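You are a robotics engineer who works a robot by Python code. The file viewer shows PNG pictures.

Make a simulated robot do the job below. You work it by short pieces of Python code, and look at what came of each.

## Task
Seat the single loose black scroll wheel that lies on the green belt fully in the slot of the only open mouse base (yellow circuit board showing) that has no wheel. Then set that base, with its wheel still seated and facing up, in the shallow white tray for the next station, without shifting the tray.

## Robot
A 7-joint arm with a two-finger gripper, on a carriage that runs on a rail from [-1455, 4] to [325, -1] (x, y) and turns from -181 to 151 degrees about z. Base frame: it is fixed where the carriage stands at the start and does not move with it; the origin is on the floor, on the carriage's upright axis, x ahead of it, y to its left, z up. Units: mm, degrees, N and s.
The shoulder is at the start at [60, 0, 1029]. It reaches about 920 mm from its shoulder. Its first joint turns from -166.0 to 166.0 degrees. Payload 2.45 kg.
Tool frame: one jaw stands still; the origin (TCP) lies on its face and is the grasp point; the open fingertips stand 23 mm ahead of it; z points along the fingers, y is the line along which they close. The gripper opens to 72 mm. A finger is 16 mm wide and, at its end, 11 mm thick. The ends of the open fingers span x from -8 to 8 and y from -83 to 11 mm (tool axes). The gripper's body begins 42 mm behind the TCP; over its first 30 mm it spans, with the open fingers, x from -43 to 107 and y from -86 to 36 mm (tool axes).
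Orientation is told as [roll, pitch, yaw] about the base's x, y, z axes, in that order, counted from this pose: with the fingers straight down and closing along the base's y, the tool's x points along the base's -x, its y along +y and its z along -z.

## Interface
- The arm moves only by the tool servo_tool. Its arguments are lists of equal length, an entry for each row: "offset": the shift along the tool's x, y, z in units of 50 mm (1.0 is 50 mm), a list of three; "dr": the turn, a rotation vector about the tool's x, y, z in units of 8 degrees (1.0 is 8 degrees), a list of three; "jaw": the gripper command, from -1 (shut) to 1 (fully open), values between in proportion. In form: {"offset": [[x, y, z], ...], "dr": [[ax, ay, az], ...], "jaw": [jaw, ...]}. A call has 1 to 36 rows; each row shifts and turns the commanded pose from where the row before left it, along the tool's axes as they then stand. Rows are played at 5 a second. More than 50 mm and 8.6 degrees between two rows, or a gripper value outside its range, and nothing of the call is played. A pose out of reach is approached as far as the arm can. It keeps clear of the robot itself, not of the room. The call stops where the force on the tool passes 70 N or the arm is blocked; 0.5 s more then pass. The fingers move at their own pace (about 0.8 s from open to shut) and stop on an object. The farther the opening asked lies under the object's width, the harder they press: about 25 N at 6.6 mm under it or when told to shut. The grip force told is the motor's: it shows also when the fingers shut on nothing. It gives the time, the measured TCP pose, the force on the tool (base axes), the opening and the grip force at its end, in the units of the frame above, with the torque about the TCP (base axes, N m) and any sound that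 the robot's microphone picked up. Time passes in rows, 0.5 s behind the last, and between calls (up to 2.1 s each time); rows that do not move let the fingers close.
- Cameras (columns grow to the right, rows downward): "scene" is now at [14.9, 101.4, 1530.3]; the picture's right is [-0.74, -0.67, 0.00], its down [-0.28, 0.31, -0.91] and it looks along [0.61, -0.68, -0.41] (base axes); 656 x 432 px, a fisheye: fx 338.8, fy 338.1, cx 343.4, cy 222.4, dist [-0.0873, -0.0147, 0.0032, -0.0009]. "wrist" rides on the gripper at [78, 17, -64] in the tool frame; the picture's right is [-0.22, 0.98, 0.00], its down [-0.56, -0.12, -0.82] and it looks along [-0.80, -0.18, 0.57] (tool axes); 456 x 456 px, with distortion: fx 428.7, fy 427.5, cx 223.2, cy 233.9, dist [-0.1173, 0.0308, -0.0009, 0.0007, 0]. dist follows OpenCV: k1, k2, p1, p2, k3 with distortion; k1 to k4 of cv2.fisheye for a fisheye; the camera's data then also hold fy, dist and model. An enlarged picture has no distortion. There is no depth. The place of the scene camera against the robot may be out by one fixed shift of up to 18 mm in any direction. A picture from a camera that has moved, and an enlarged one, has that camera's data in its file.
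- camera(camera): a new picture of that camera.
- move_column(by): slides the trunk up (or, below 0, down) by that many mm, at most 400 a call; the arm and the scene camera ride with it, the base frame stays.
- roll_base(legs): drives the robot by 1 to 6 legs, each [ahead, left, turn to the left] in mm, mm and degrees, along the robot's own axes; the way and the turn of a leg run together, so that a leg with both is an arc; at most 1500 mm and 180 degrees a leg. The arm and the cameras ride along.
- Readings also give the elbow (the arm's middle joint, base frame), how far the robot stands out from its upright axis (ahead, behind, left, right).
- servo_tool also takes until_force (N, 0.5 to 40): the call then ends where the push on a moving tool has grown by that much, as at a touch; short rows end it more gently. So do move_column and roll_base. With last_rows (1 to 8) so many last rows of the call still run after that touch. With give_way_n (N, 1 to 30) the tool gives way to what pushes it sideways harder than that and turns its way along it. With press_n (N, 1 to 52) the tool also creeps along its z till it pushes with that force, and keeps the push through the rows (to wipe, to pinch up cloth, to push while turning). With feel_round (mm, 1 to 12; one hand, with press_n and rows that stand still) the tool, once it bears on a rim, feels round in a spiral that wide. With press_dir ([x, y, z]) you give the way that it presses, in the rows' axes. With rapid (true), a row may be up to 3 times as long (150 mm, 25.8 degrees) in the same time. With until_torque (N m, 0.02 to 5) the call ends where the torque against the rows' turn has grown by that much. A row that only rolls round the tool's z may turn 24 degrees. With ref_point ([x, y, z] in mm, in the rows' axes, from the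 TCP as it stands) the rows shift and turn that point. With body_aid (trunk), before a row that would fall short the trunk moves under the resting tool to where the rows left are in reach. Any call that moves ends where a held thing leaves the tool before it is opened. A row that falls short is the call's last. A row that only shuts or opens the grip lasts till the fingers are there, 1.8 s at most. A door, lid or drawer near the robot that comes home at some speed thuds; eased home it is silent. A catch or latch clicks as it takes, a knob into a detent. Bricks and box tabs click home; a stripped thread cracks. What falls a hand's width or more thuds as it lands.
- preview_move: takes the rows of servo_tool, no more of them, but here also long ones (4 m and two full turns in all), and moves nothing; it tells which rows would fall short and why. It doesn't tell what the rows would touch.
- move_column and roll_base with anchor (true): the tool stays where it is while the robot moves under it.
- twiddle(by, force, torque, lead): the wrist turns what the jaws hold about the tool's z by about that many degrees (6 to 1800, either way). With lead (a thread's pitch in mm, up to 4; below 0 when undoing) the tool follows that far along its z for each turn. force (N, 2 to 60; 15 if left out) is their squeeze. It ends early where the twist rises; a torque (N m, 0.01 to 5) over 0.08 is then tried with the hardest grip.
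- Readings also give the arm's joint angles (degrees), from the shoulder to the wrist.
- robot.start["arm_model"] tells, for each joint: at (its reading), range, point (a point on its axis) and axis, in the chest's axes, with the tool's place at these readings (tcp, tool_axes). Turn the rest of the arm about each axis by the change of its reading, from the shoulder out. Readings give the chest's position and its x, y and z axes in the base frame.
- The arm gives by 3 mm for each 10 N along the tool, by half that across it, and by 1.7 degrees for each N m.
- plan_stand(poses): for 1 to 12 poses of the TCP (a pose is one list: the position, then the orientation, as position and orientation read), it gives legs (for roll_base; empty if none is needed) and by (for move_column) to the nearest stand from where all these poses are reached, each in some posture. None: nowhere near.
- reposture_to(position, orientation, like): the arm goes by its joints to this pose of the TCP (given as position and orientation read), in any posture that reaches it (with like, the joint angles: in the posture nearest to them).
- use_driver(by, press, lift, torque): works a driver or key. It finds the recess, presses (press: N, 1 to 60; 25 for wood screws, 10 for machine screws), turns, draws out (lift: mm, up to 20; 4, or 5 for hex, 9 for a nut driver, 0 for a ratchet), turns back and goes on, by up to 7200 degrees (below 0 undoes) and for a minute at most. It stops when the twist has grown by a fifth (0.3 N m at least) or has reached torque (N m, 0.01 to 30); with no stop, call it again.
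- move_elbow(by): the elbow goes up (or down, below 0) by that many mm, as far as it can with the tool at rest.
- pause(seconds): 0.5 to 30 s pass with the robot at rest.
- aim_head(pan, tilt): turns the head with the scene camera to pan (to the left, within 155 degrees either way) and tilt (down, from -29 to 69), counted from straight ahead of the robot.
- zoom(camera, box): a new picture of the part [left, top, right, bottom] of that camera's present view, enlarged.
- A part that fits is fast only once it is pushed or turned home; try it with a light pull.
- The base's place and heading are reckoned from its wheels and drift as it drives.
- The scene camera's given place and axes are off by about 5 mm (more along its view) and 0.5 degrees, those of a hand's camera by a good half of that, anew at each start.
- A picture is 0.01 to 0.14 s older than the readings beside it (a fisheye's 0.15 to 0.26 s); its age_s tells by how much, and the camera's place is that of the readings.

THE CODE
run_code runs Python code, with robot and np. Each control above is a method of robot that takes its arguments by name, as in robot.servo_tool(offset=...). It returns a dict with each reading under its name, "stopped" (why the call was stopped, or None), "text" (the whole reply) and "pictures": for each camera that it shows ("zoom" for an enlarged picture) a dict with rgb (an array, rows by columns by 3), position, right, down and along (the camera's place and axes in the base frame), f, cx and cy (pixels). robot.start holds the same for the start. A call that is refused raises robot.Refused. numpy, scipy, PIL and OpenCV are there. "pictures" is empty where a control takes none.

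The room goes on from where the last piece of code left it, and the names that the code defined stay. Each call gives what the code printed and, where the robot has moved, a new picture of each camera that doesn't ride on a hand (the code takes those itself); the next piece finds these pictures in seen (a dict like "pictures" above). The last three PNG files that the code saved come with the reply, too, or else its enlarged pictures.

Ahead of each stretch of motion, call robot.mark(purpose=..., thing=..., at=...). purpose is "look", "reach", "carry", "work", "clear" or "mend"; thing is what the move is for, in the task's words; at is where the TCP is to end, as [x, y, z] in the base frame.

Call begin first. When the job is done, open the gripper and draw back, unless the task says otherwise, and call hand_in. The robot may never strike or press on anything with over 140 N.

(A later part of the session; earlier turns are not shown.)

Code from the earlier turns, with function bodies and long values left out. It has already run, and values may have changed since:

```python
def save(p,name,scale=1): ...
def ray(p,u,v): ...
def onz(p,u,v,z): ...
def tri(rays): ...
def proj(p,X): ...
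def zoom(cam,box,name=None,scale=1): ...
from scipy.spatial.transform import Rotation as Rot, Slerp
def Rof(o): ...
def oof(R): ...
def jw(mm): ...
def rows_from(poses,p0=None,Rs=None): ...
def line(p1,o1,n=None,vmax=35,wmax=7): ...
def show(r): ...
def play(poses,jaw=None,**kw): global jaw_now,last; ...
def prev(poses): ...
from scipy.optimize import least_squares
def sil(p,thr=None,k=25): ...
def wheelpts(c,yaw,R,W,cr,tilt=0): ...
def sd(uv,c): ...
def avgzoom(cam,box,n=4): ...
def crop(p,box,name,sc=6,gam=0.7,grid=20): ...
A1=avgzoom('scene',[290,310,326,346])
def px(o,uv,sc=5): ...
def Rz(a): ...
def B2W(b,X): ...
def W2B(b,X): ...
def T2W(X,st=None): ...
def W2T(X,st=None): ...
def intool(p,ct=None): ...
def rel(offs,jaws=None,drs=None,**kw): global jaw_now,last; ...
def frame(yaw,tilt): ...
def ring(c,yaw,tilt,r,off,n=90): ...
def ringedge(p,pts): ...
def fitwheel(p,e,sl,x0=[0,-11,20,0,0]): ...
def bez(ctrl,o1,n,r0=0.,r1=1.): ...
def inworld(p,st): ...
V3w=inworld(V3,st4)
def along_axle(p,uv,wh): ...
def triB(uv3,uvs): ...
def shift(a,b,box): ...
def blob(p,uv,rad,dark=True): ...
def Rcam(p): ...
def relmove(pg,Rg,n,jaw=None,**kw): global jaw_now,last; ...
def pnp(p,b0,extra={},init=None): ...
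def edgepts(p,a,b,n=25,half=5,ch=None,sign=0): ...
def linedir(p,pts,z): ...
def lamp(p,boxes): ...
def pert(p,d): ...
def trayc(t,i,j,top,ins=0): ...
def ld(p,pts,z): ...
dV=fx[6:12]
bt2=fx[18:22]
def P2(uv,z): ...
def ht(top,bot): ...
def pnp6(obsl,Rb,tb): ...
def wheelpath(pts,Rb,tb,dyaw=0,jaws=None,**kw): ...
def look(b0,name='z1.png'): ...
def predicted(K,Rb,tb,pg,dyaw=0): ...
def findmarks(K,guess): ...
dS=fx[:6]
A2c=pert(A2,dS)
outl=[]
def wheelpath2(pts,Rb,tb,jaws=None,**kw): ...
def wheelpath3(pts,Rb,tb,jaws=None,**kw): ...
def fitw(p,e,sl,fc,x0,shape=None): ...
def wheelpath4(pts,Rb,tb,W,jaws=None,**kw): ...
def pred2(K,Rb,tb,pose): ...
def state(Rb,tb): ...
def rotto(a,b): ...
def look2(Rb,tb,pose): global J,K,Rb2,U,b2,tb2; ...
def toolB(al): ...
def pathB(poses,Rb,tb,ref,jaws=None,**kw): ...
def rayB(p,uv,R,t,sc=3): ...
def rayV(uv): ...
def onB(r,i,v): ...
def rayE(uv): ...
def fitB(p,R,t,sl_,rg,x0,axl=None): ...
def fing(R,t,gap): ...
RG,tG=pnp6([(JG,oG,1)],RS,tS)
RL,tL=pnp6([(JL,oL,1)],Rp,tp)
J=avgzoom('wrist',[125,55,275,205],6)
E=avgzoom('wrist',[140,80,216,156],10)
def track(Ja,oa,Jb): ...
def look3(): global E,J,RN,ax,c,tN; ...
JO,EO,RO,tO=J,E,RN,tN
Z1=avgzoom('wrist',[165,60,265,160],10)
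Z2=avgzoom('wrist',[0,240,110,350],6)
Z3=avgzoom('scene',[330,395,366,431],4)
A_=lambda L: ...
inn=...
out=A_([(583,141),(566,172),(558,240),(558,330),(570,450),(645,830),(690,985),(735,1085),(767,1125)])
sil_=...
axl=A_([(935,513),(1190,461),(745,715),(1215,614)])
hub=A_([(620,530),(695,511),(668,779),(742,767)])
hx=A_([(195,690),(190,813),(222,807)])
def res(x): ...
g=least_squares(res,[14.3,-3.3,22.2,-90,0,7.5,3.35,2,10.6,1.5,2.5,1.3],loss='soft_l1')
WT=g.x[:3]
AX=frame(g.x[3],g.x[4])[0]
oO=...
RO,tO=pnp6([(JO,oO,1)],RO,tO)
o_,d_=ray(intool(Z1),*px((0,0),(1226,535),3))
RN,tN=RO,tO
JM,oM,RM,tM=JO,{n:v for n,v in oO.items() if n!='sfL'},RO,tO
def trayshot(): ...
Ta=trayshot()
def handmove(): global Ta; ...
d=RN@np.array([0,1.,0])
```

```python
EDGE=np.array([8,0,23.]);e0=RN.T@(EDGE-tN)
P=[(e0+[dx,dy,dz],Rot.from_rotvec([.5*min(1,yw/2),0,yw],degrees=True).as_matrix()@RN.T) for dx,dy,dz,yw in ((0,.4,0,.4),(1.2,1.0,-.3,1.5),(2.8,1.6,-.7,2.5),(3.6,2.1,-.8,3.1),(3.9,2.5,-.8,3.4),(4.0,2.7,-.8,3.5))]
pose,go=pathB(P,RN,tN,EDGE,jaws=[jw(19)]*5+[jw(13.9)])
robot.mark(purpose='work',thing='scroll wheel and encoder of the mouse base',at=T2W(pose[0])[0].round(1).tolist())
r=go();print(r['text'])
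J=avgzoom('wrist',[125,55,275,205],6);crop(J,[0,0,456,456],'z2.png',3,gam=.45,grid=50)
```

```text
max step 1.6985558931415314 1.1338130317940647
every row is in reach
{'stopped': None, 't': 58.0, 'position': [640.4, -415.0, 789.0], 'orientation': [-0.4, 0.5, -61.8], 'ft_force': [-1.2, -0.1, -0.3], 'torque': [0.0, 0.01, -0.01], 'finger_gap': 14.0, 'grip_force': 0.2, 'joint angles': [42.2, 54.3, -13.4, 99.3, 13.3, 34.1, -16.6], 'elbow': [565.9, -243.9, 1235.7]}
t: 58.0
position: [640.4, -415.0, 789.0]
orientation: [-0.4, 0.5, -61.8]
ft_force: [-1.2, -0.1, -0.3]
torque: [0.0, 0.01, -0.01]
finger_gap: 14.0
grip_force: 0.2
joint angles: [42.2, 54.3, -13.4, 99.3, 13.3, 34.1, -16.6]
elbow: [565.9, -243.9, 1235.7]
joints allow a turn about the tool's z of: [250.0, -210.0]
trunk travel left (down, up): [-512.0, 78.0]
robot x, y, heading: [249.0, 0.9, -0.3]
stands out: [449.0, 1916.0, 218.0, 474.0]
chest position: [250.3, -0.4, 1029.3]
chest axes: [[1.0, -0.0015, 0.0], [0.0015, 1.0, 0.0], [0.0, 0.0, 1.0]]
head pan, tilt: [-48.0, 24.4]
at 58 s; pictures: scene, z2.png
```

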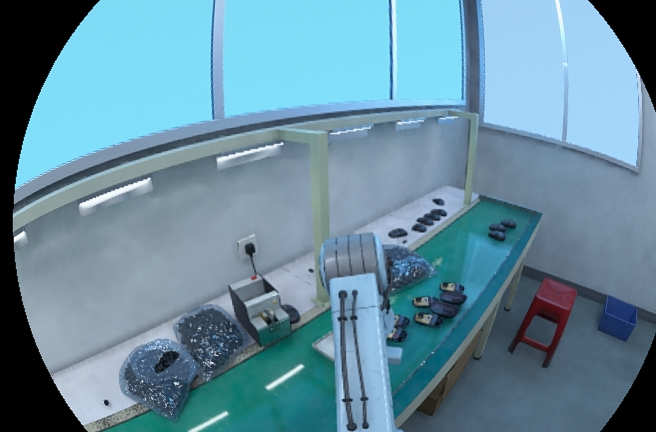

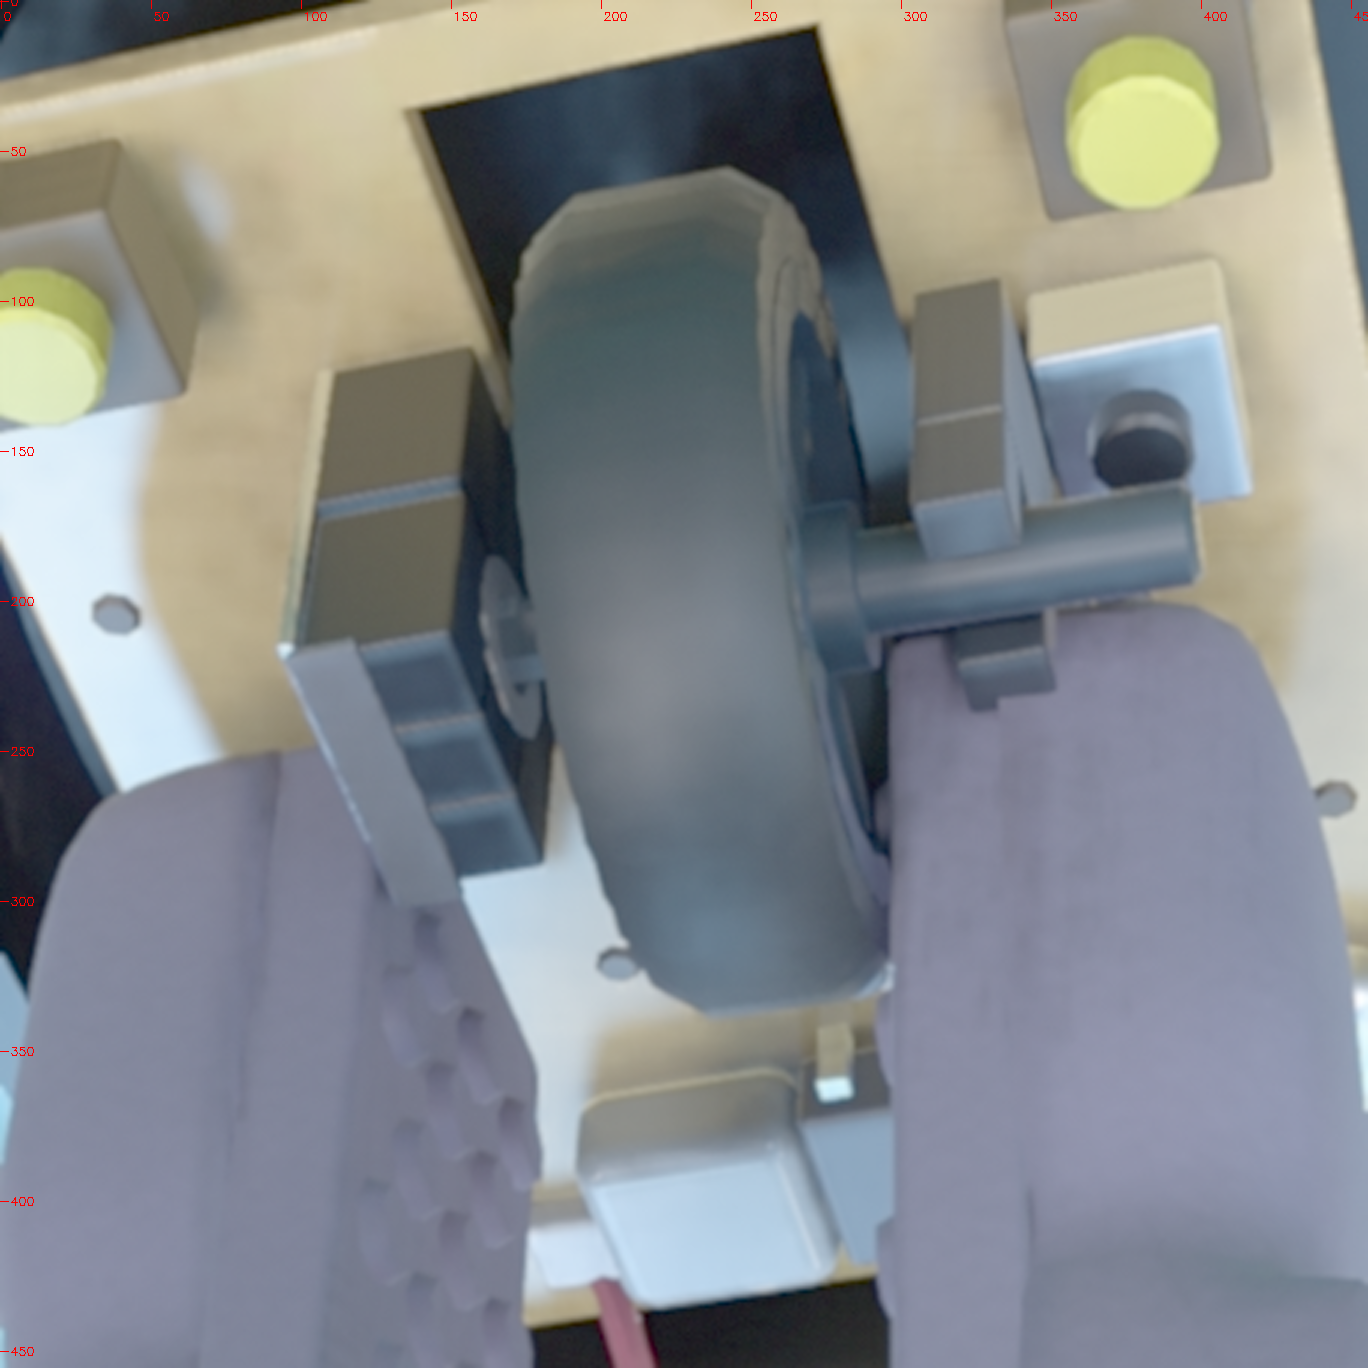

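```python
JU=J
oU={n:px((0,0),uv,3) for n,uv in dict(h1=(116,614),h3=(619,963),h5=(1334,799),etf=(277,649),ebf=(317,372),sif=(449,630),sir=(544,863),ftfi=(912,501),ftfo=(1002,485),fbf=(914,295),ysR=(1143,148),sfL=(405,111),sfR=(817,26)).items()}
RU,tU=pnp6([(JU,oU,1)],RN,tN);fing(RU,tU,14.0)
print('axle end',onB(rayB(JU,(1196,534),RU,tU),0,17.19),'hub',onB(rayB(JU,(867,584),RU,tU),0,17.19))
E=avgzoom('wrist',[140,100,216,176],10);crop(E,[0,0,456,456],'z1.png',2,gam=.4,grid=50)
```

```text
6dof [-2.85 -0.68 -1.24 -0.85  0.47 -2.22] 0.88 wheel in base [19.86 -1.83 14.41] [ 1.    -0.006  0.005]
fixed [13.57 -4.75 13.42] moving [13.65  9.23 13.49] tilt [ 0.53 -0.13 -0.35]
axle end [ 17.19 -15.1   15.82] hub [17.19 -5.67 15.42]
at 58 s; pictures: z1.png
```

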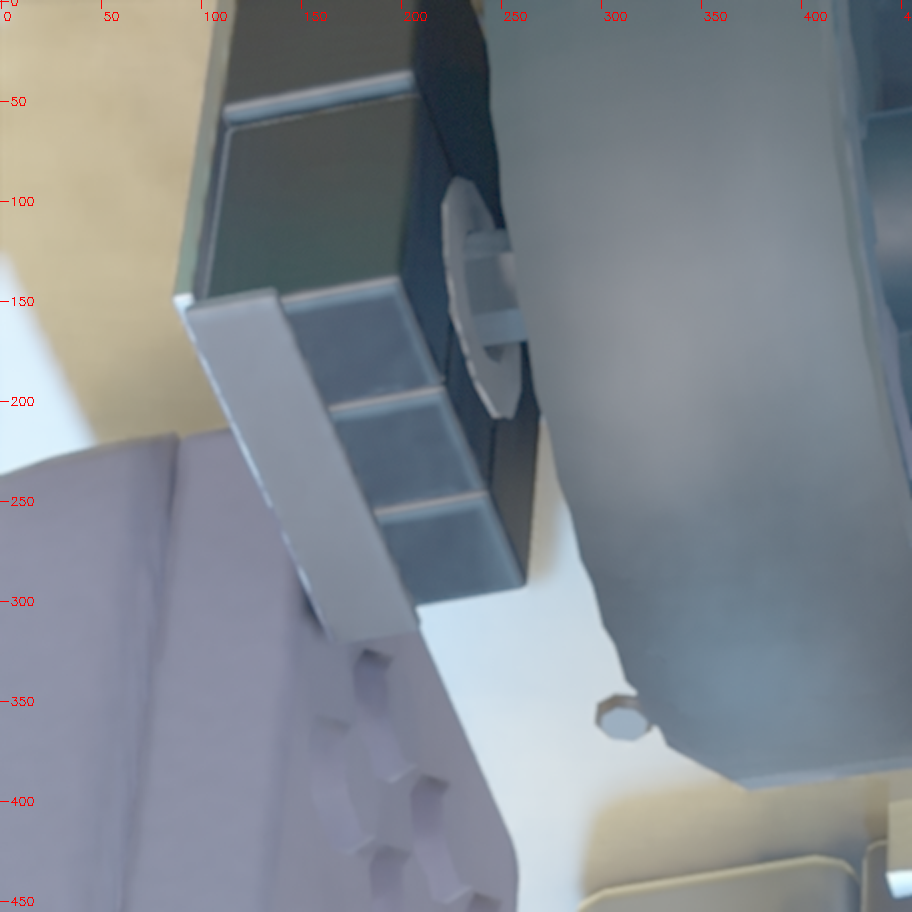

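```python
robot.mark(purpose='work',thing='scroll wheel into the encoder socket of the mouse base',at=T2W([.3,0,-.2])[0].round(1).tolist())
r=rel([[.3,0,-.2]],[jw(10.6)]);print(r['text'])
J=avgzoom('wrist',[125,55,275,205],6);crop(J,[0,0,456,456],'z2.png',3,gam=.45,grid=50)
```

```text
{'stopped': None, 't': 58.5, 'position': [638.9, -414.5, 789.0], 'orientation': [-0.4, 0.5, -61.8], 'ft_force': [-0.6, 0.5, 0.9], 'torque': [0.02, 0.03, 0.04], 'finger_gap': 13.6, 'grip_force': 6.0, 'joint angles': [42.3, 54.2, -13.4, 99.3, 13.3, 34.1, -16.7], 'elbow': [563.0, -243.3, 1238.4]}
t: 58.5
position: [638.9, -414.5, 789.0]
orientation: [-0.4, 0.5, -61.8]
ft_force: [-0.6, 0.5, 0.9]
torque: [0.02, 0.03, 0.04]
finger_gap: 13.6
grip_force: 6.0
joint angles: [42.3, 54.2, -13.4, 99.3, 13.3, 34.1, -16.7]
elbow: [563.0, -243.3, 1238.4]
joints allow a turn about the tool's z of: [250.0, -210.0]
trunk travel left (down, up): [-512.0, 78.0]
robot x, y, heading: [249.0, 0.9, -0.3]
stands out: [448.0, 1916.0, 219.0, 475.0]
chest position: [250.3, -0.5, 1029.3]
chest axes: [[1.0, -0.0015, 0.0], [0.0015, 1.0, 0.0], [0.0, 0.0, 1.0]]
head pan, tilt: [-48.0, 24.4]
at 59 s; pictures: scene, z2.png
```

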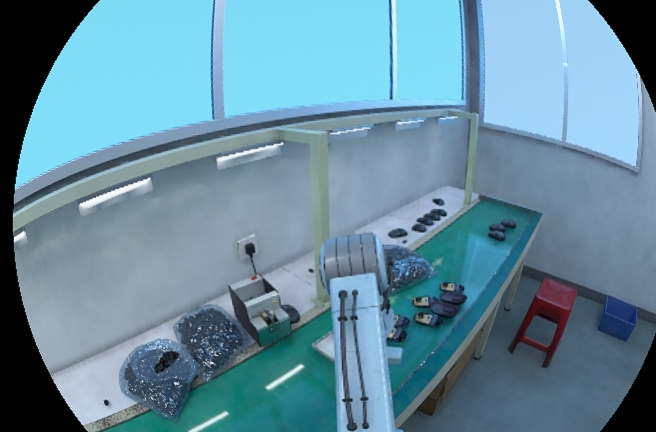

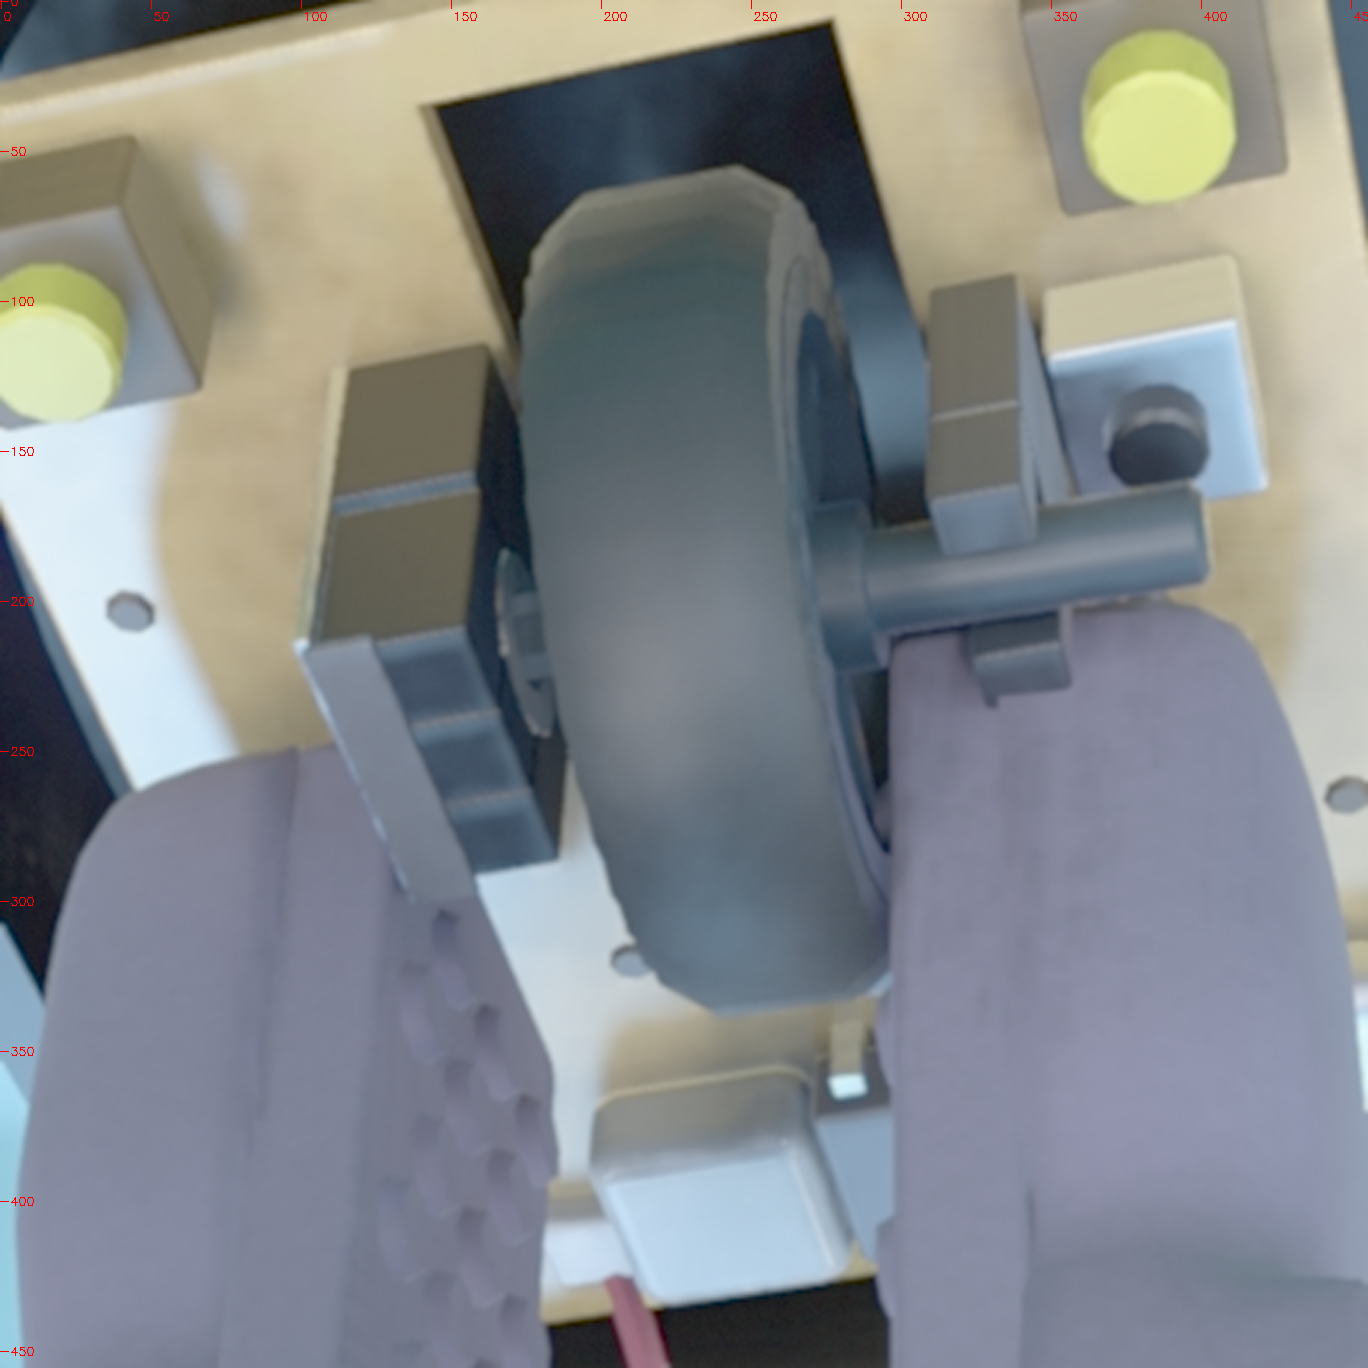

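```python
r=robot.pause(seconds=.6);last=r;print(r['text'])
def look4():
    global J,E,RN,tN
    J=avgzoom('wrist',[125,55,275,205],6);crop(J,[0,0,456,456],'z2.png',2,gam=.45,grid=50)
    E=avgzoom('wrist',[140,100,216,176],10);crop(E,[100,0,400,330],'z1.png',3,gam=.4,grid=50)
    a=shift(JU,J,[100,112,160,225]);b=shift(JU,J,[190,50,268,100]);print('base',a,'wheel',b,'gain mm',(a[1][0]-b[1][0])/11.0)
look4()
```

```text
t: 59.1
position: [638.8, -414.6, 789.0]
orientation: [-0.4, 0.5, -61.8]
ft_force: [-0.2, 0.5, 0.2]
mean force: [0.19, 0.03, 0.11]
torque: [0.03, 0.04, 0.05]
finger_gap: 13.0
grip_force: 5.4
joint angles: [42.3, 54.2, -13.4, 99.3, 13.3, 34.1, -16.7]
elbow: [563.0, -243.3, 1238.4]
trunk travel left (down, up): [-512.0, 78.0]
robot x, y, heading: [249.0, 0.9, -0.3]
stands out: [448.0, 1916.0, 218.0, 475.0]
chest position: [250.4, -0.4, 1029.3]
chest axes: [[1.0, -0.0015, 0.0], [0.0015, 1.0, 0.0], [0.0, 0.0, 1.0]]
head pan, tilt: [-48.0, 24.4]
base (0.984, array([ 5.78, -1.44], dtype=float32)) wheel (0.992, array([ 3.94, -0.73], dtype=float32)) gain mm 0.16727275
at 59 s; pictures: scene, z2.png, z1.png
```

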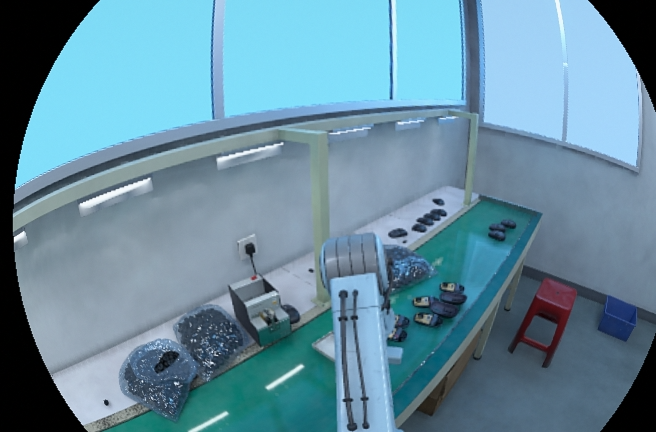

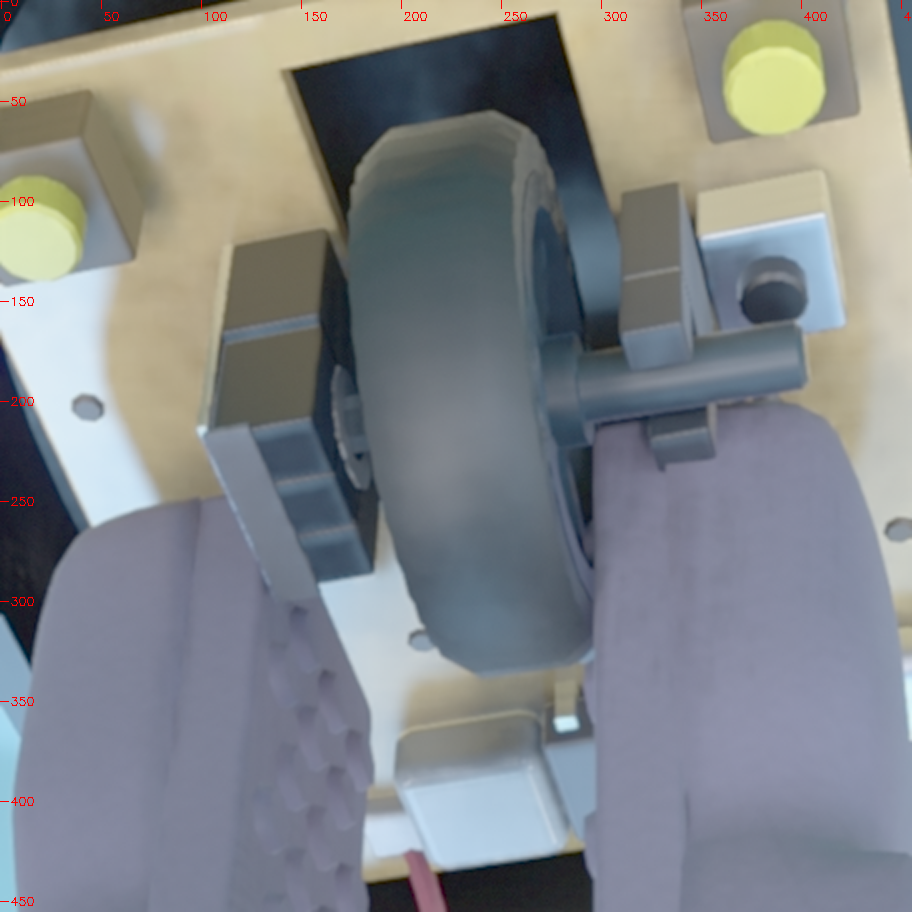

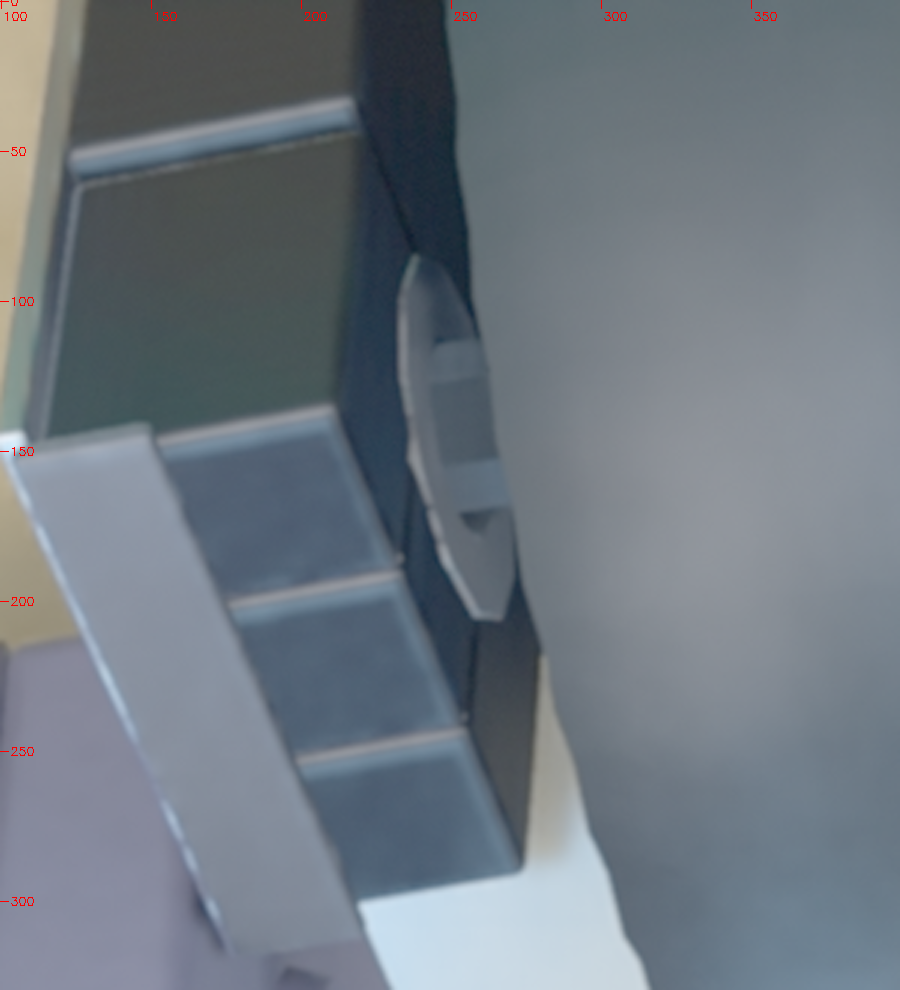

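```python
robot.mark(purpose='work',thing='scroll wheel into the encoder socket of the mouse base',at=list(last['position']))
r=rel([[0,0,0],[0,0,0]],[jw(7.3)]*2);print(r['text'])
look4()
```

```text
{'stopped': None, 't': 64.5, 'position': [638.4, -414.2, 789.5], 'orientation': [-0.4, 0.5, -61.7], 'ft_force': [-0.5, -0.7, 0.3], 'torque': [-0.01, -0.02, 0.03], 'finger_gap': 12.5, 'grip_force': 11.6, 'joint angles': [42.3, 54.2, -13.4, 99.5, 13.2, 34.1, -16.8], 'elbow': [558.8, -242.5, 1238.1]}
t: 64.5
position: [638.4, -414.2, 789.5]
orientation: [-0.4, 0.5, -61.7]
ft_force: [-0.5, -0.7, 0.3]
mean force: [0.04, -0.03, -0.1]
torque: [-0.01, -0.02, 0.03]
finger_gap: 12.5
grip_force: 11.6
joint angles: [42.3, 54.2, -13.4, 99.5, 13.2, 34.1, -16.8]
elbow: [558.8, -242.5, 1238.1]
joints allow a turn about the tool's z of: [250.0, -210.0]
trunk travel left (down, up): [-512.0, 78.0]
robot x, y, heading: [249.0, 0.9, -0.3]
stands out: [447.0, 1916.0, 218.0, 475.0]
chest position: [250.4, -0.4, 1029.3]
chest axes: [[1.0, -0.0015, 0.0], [0.0015, 1.0, 0.0], [0.0, 0.0, 1.0]]
head pan, tilt: [-48.0, 24.4]
base (0.986, array([15.67, -4.61], dtype=float32)) wheel (0.969, array([ 5.28, -0.72], dtype=float32)) gain mm 0.9445454
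at 65 s; pictures: scene, z2.png, z1.png
```

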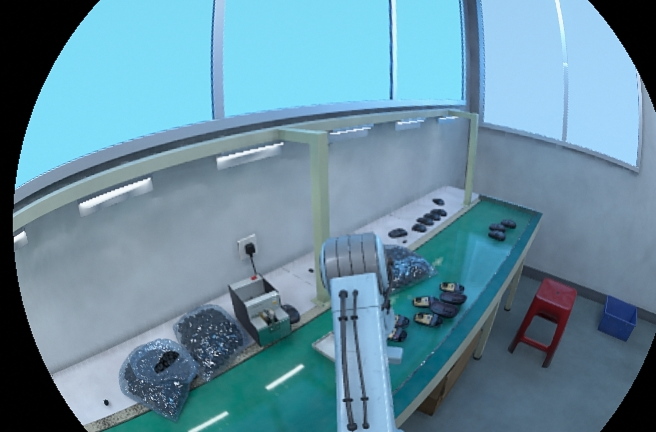

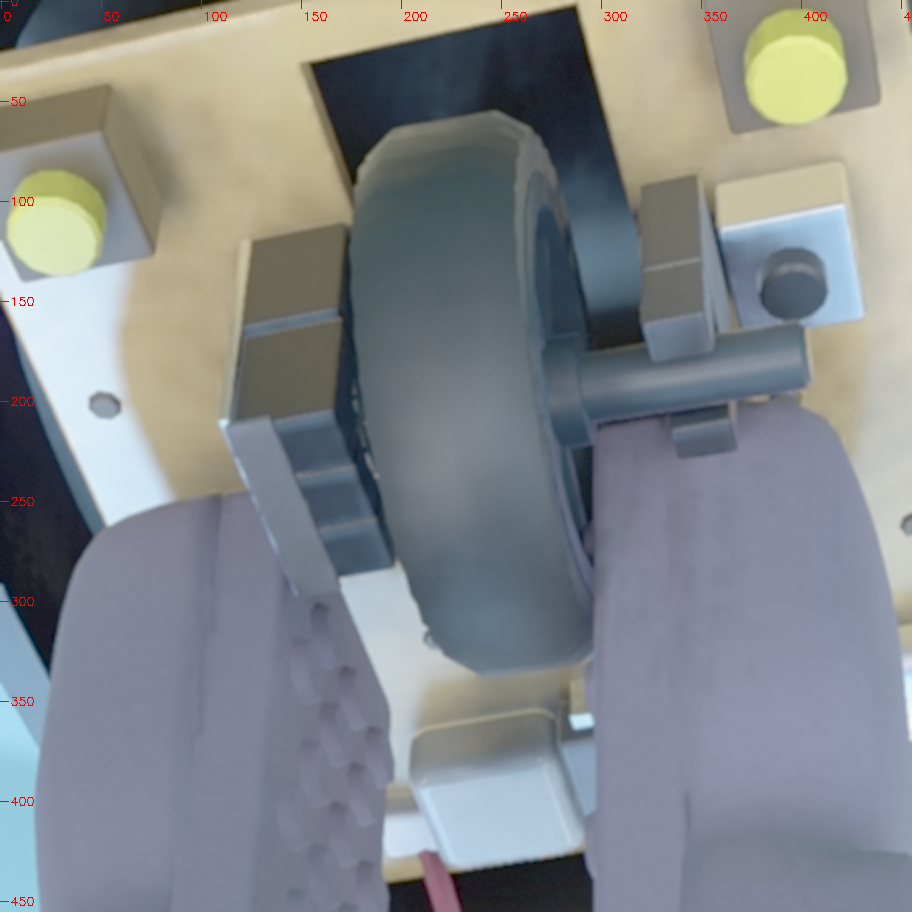

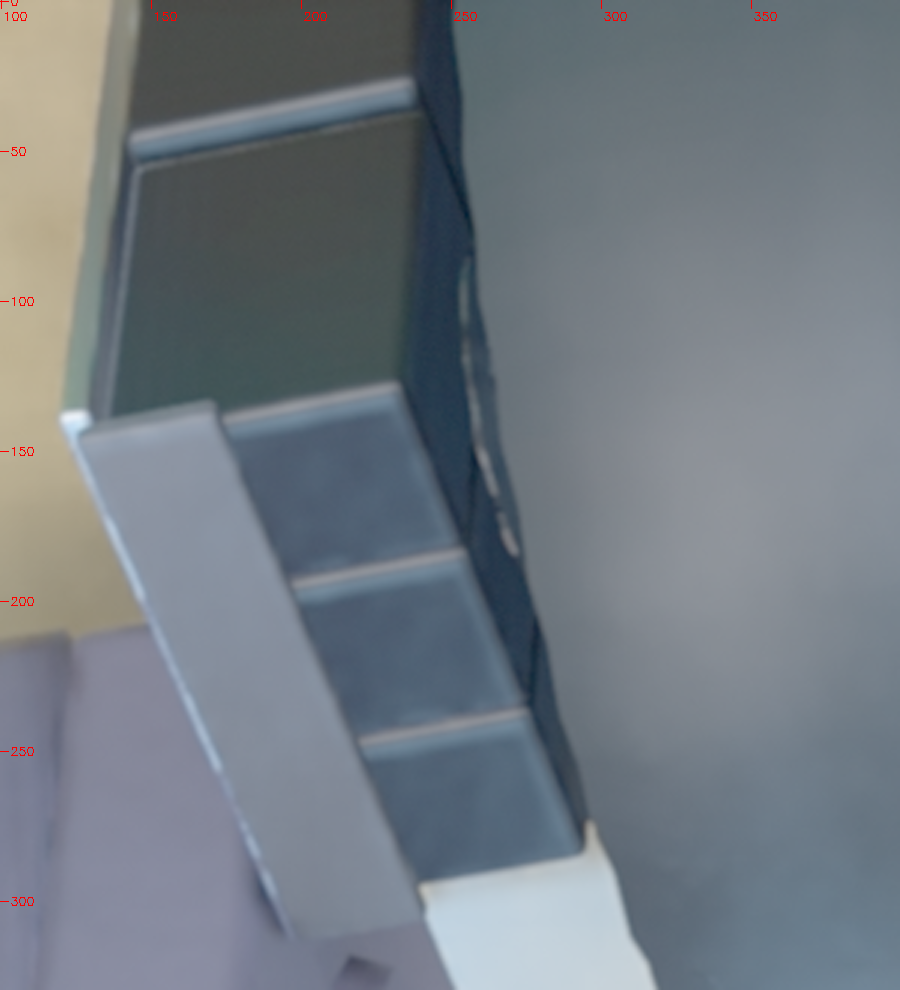

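```python
r=rel([[0,0,0]],[jw(3.2)]);print(r['text'])
look4()
```

```text
{'stopped': None, 't': 69.7, 'position': [638.4, -414.2, 789.4], 'orientation': [-0.4, 0.5, -61.7], 'ft_force': [0.4, -0.1, 0.2], 'torque': [-0.02, 0.03, -0.01], 'finger_gap': 10.8, 'grip_force': 24.3, 'joint angles': [42.3, 54.2, -13.4, 99.4, 13.2, 34.2, -16.8], 'elbow': [560.4, -242.5, 1236.1]}
t: 69.7
position: [638.4, -414.2, 789.4]
orientation: [-0.4, 0.5, -61.7]
ft_force: [0.4, -0.1, 0.2]
mean force: [-0.23, -0.13, -0.02]
torque: [-0.02, 0.03, -0.01]
finger_gap: 10.8
grip_force: 24.3
joint angles: [42.3, 54.2, -13.4, 99.4, 13.2, 34.2, -16.8]
elbow: [560.4, -242.5, 1236.1]
joints allow a turn about the tool's z of: [250.0, -210.0]
trunk travel left (down, up): [-512.0, 78.0]
robot x, y, heading: [249.0, 0.9, -0.3]
stands out: [447.0, 1916.0, 218.0, 475.0]
chest position: [250.4, -0.4, 1029.3]
chest axes: [[1.0, -0.0015, 0.0], [0.0015, 1.0, 0.0], [0.0, 0.0, 1.0]]
head pan, tilt: [-48.0, 24.4]
base (0.977, array([32.39, -8.12], dtype=float32)) wheel (0.928, array([ 8.52, -1.32], dtype=float32)) gain mm 2.1699998
at 76 s; pictures: scene, z2.png, z1.png
```

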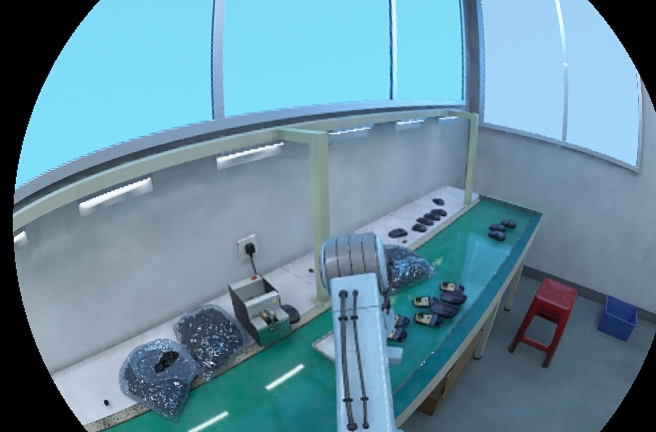

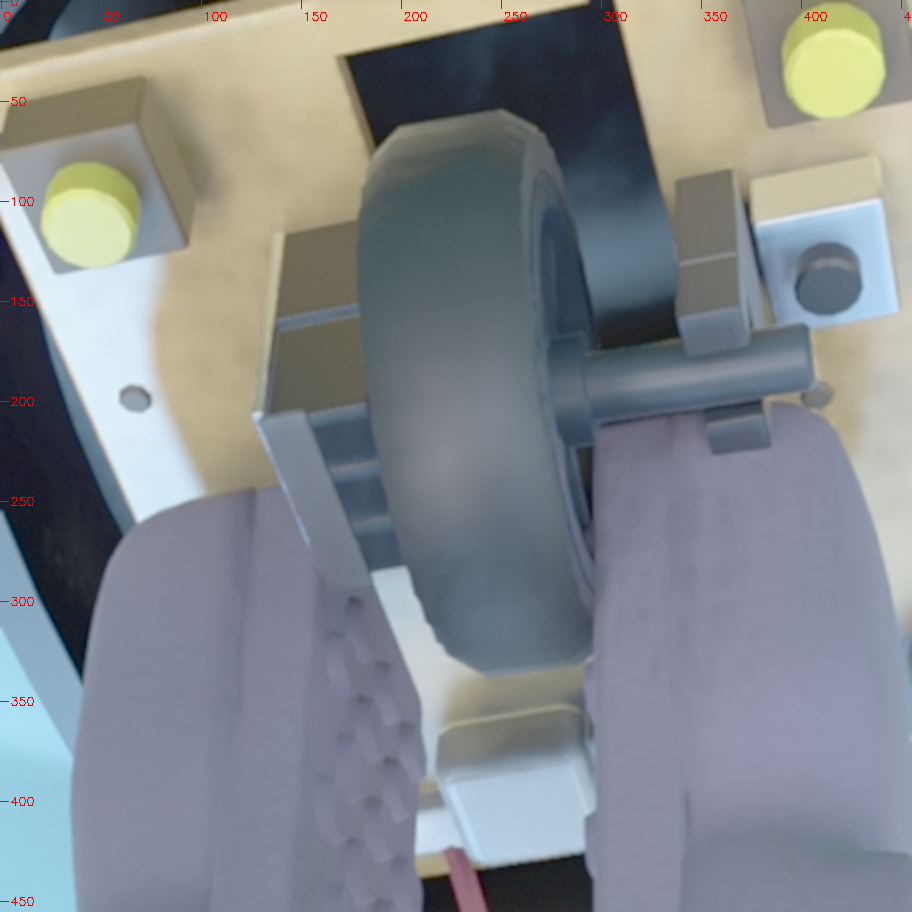

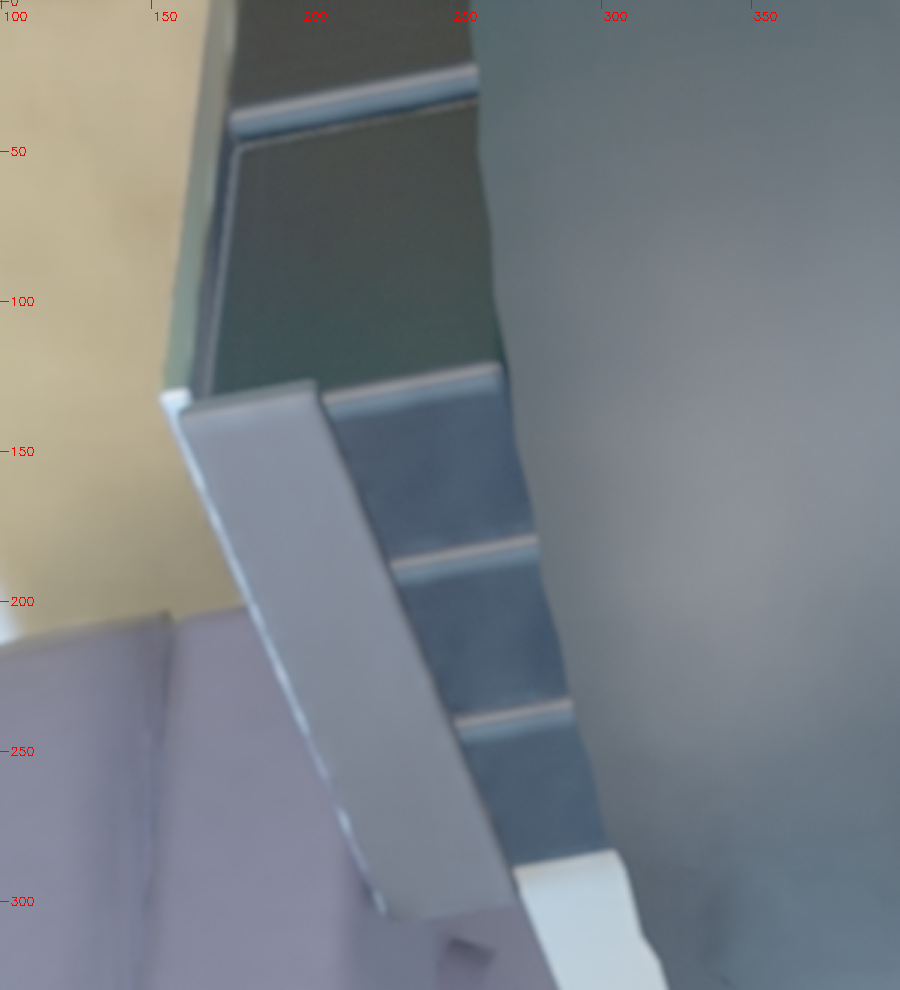

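```python
JH=J
robot.mark(purpose='clear',thing='seated scroll wheel',at=list(last['position']))
r=rel([[0,0,0],[0,0,0]],[jw(7.6),jw(11.4)]);print(r['text'])
look4()
```

```text
{'stopped': None, 't': 77.7, 'position': [638.5, -414.2, 789.3], 'orientation': [-0.4, 0.5, -61.7], 'ft_force': [-0.5, 0.3, -0.3], 'torque': [-0.01, 0.0, -0.04], 'finger_gap': 11.7, 'grip_force': 0.3, 'joint angles': [42.3, 54.2, -13.4, 99.4, 13.2, 34.2, -16.8], 'elbow': [560.4, -242.5, 1236.1]}
t: 77.7
position: [638.5, -414.2, 789.3]
orientation: [-0.4, 0.5, -61.7]
ft_force: [-0.5, 0.3, -0.3]
mean force: [0.18, -0.01, -0.02]
torque: [-0.01, 0.0, -0.04]
finger_gap: 11.7
grip_force: 0.3
joint angles: [42.3, 54.2, -13.4, 99.4, 13.2, 34.2, -16.8]
elbow: [560.4, -242.5, 1236.1]
joints allow a turn about the tool's z of: [250.0, -210.0]
trunk travel left (down, up): [-512.0, 78.0]
robot x, y, heading: [249.0, 0.9, -0.3]
stands out: [447.0, 1916.0, 219.0, 475.0]
chest position: [250.4, -0.4, 1029.3]
chest axes: [[1.0, -0.0015, 0.0], [0.0015, 1.0, 0.0], [0.0, 0.0, 1.0]]
head pan, tilt: [-48.0, 24.4]
base (0.991, array([24.74, -8.78], dtype=float32)) wheel (0.923, array([-0.49, -1.9 ], dtype=float32)) gain mm 2.2936363
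at 78 s; pictures: scene, z2.png, z1.png
```

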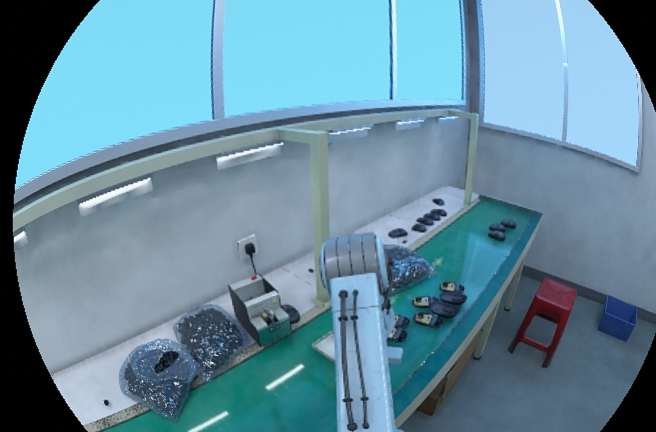

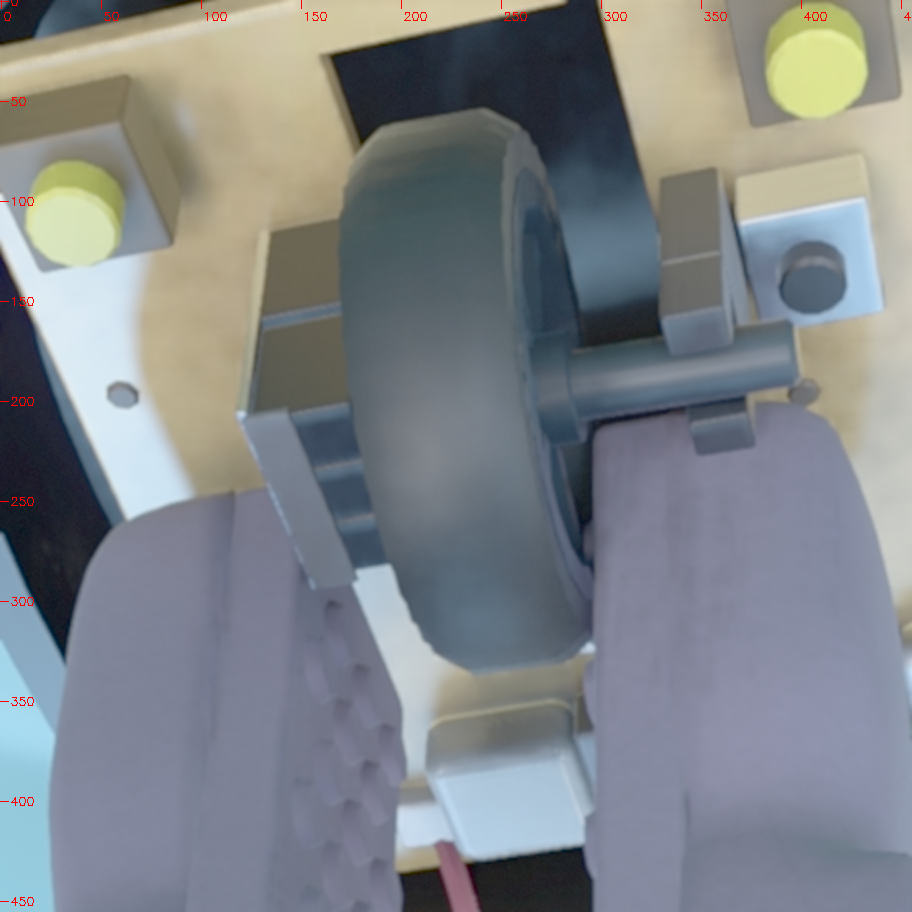

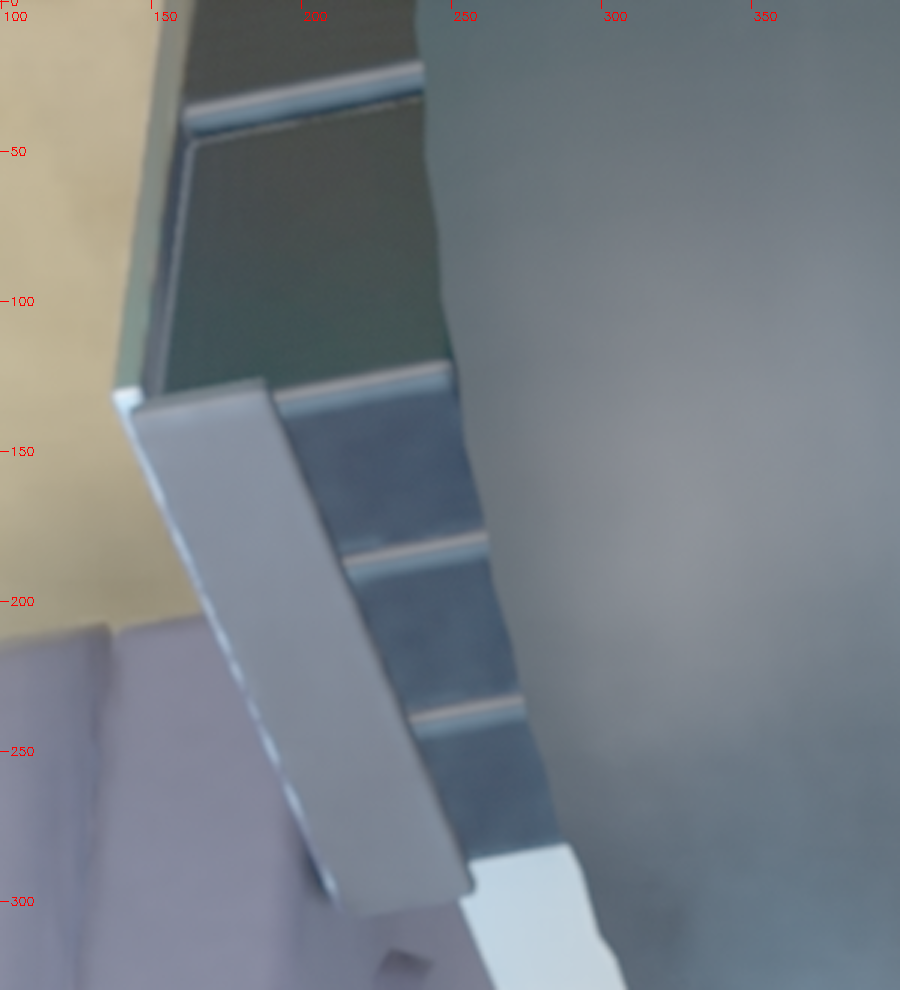

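```python
def wp2(c_,y_,t_,R=11.89): return np.r_[ring(c_,y_,t_,R,1.35),ring(c_,y_,t_,R,-1.35),ring(c_,y_,t_,R-1.25,3.35),ring(c_,y_,t_,R-1.25,-3.35)]
for R_ in (11.7,11.89):
  for bb,pts in outl:
    g=least_squares(lambda x:sd(proj(A2c,B2W(bb,wp2([x[0],x[1],15.4],90,0,R_))),pts),[17,0],loss='soft_l1',f_scale=.3);print(R_,g.x.round(2),np.abs(g.fun).mean().round(2))
JV=J
oV={n:px((0,0),uv,2) for n,uv in dict(h1=(122,394),h6=(804,391),etf=(236,412),ebf=(260,231),ftfi=(661,321),ftfo=(722,309),fbf=(659,178),ysR=(817,68),ysL=(74,225),sfL=(320,56)).items()}
RV,tV=pnp6([(JV,oV,1)],RU,tU);fing(RV,tV,11.7)
print('axle end',onB(rayB(JV,(797,352),RV,tV,2),0,17.19),'hub',onB(rayB(JV,(576,385),RV,tV,2),0,17.19))
bw=Rot.from_matrix(Rcam(JV)@RV).as_euler('xyz',degrees=True);print('base world',bw,T2W(tV))
V3c=pert(V3w,dV)
for z in (3,5,6.5):
    print(z,[W2B(bt2,onz(V3c,*px((0,0),uv,3),bt2[3]+z))[0][:2].round(1).tolist() for uv in [(400,22),(250,88),(120,190),(59,315),(130,470),(290,612),(480,675),(680,668),(910,620),(1100,550),(1240,445),(1295,280),(1260,80)]])
A1c=pert(A1,dS)
for z in (3,5,6.5):
    print('s',z,[W2B(bt2,onz(A1c,*px((220,240),uv),bt2[3]+z))[0][:2].round(1).tolist() for uv in [(48,680),(130,495),(250,375),(370,270),(640,95),(820,58),(1020,120),(1135,260),(1050,470),(890,615),(700,790),(400,930),(170,850)]])
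KV=avgzoom('wrist',[40,0,400,360],6);crop(KV,[0,0,456,456],'z1.png',3,gam=.6,grid=50)
```

```text
11.7 [16.73  0.95] 0.16
11.7 [17.01  0.42] 0.34
11.7 [17.01  0.51] 0.3
11.7 [17.16  0.44] 0.36
11.89 [16.54  1.39] 0.25
11.89 [16.95  0.62] 0.47
11.89 [17.03  0.73] 0.44
11.89 [17.08  0.72] 0.51
6dof [ 0.14  2.28  0.43  0.11 -0.05  0.18] 0.95 wheel in base [19.75  0.41 14.83] [ 1.    -0.009  0.004]
fixed [13.45 -2.49 13.85] moving [13.55  9.18 13.89] tilt [ 0.42 -0.07 -0.52]
axle end [ 17.19 -12.86  16.2 ] hub [17.19 -3.37 15.7 ]
base world [ -0.2024317   -0.35153629 118.84267973] [[ 638.74811986 -419.88220737  752.46623083]]
3 [[-24.4, 29.5], [-38.4, 27.5], [-53.4, 22.3], [-65.3, 13.5], [-68.7, -2.0], [-62.9, -20.6], [-48.0, -32.6], [-27.3, -36.4], [-2.2, -35.7], [18.4, -31.5], [33.5, -22.7], [40.5, -7.4], [39.8, 10.3]]
5 [[-23.6, 30.2], [-37.5, 28.3], [-52.2, 23.2], [-64.0, 14.5], [-67.3, -0.8], [-61.6, -19.2], [-46.9, -31.0], [-26.4, -34.8], [-1.6, -34.1], [18.7, -29.9], [33.6, -21.2], [40.5, -6.1], [39.8, 11.3]]
6.5 [[-23.0, 30.8], [-36.7, 28.9], [-51.4, 23.9], [-63.0, 15.2], [-66.3, 0.1], [-60.6, -18.1], [-46.0, -29.8], [-25.8, -33.5], [-1.2, -32.8], [18.9, -28.8], [33.6, -20.2], [40.5, -5.2], [39.8, 12.1]]
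s 3 [[33.0, -23.5], [12.9, -33.1], [-4.0, -34.8], [-20.0, -35.2], [-51.0, -30.8], [-64.3, -20.8], [-68.5, -0.7], [-60.6, 19.2], [-36.0, 29.9], [-14.6, 29.9], [10.2, 30.1], [36.7, 20.3], [41.3, -1.5]]
s 5 [[34.5, -21.9], [14.4, -31.5], [-2.5, -33.2], [-18.4, -33.6], [-49.4, -29.2], [-62.5, -19.2], [-66.8, 0.8], [-58.9, 20.7], [-34.4, 31.3], [-13.0, 31.3], [11.8, 31.5], [38.1, 21.8], [42.7, 0.1]]
s 6.5 [[35.6, -20.7], [15.5, -30.3], [-1.3, -32.0], [-17.2, -32.4], [-48.1, -28.0], [-61.3, -18.0], [-65.5, 2.0], [-57.6, 21.8], [-33.1, 32.4], [-11.8, 32.4], [12.9, 32.6], [39.2, 22.9], [43.8, 1.2]]
at 78 s; pictures: z1.png
```

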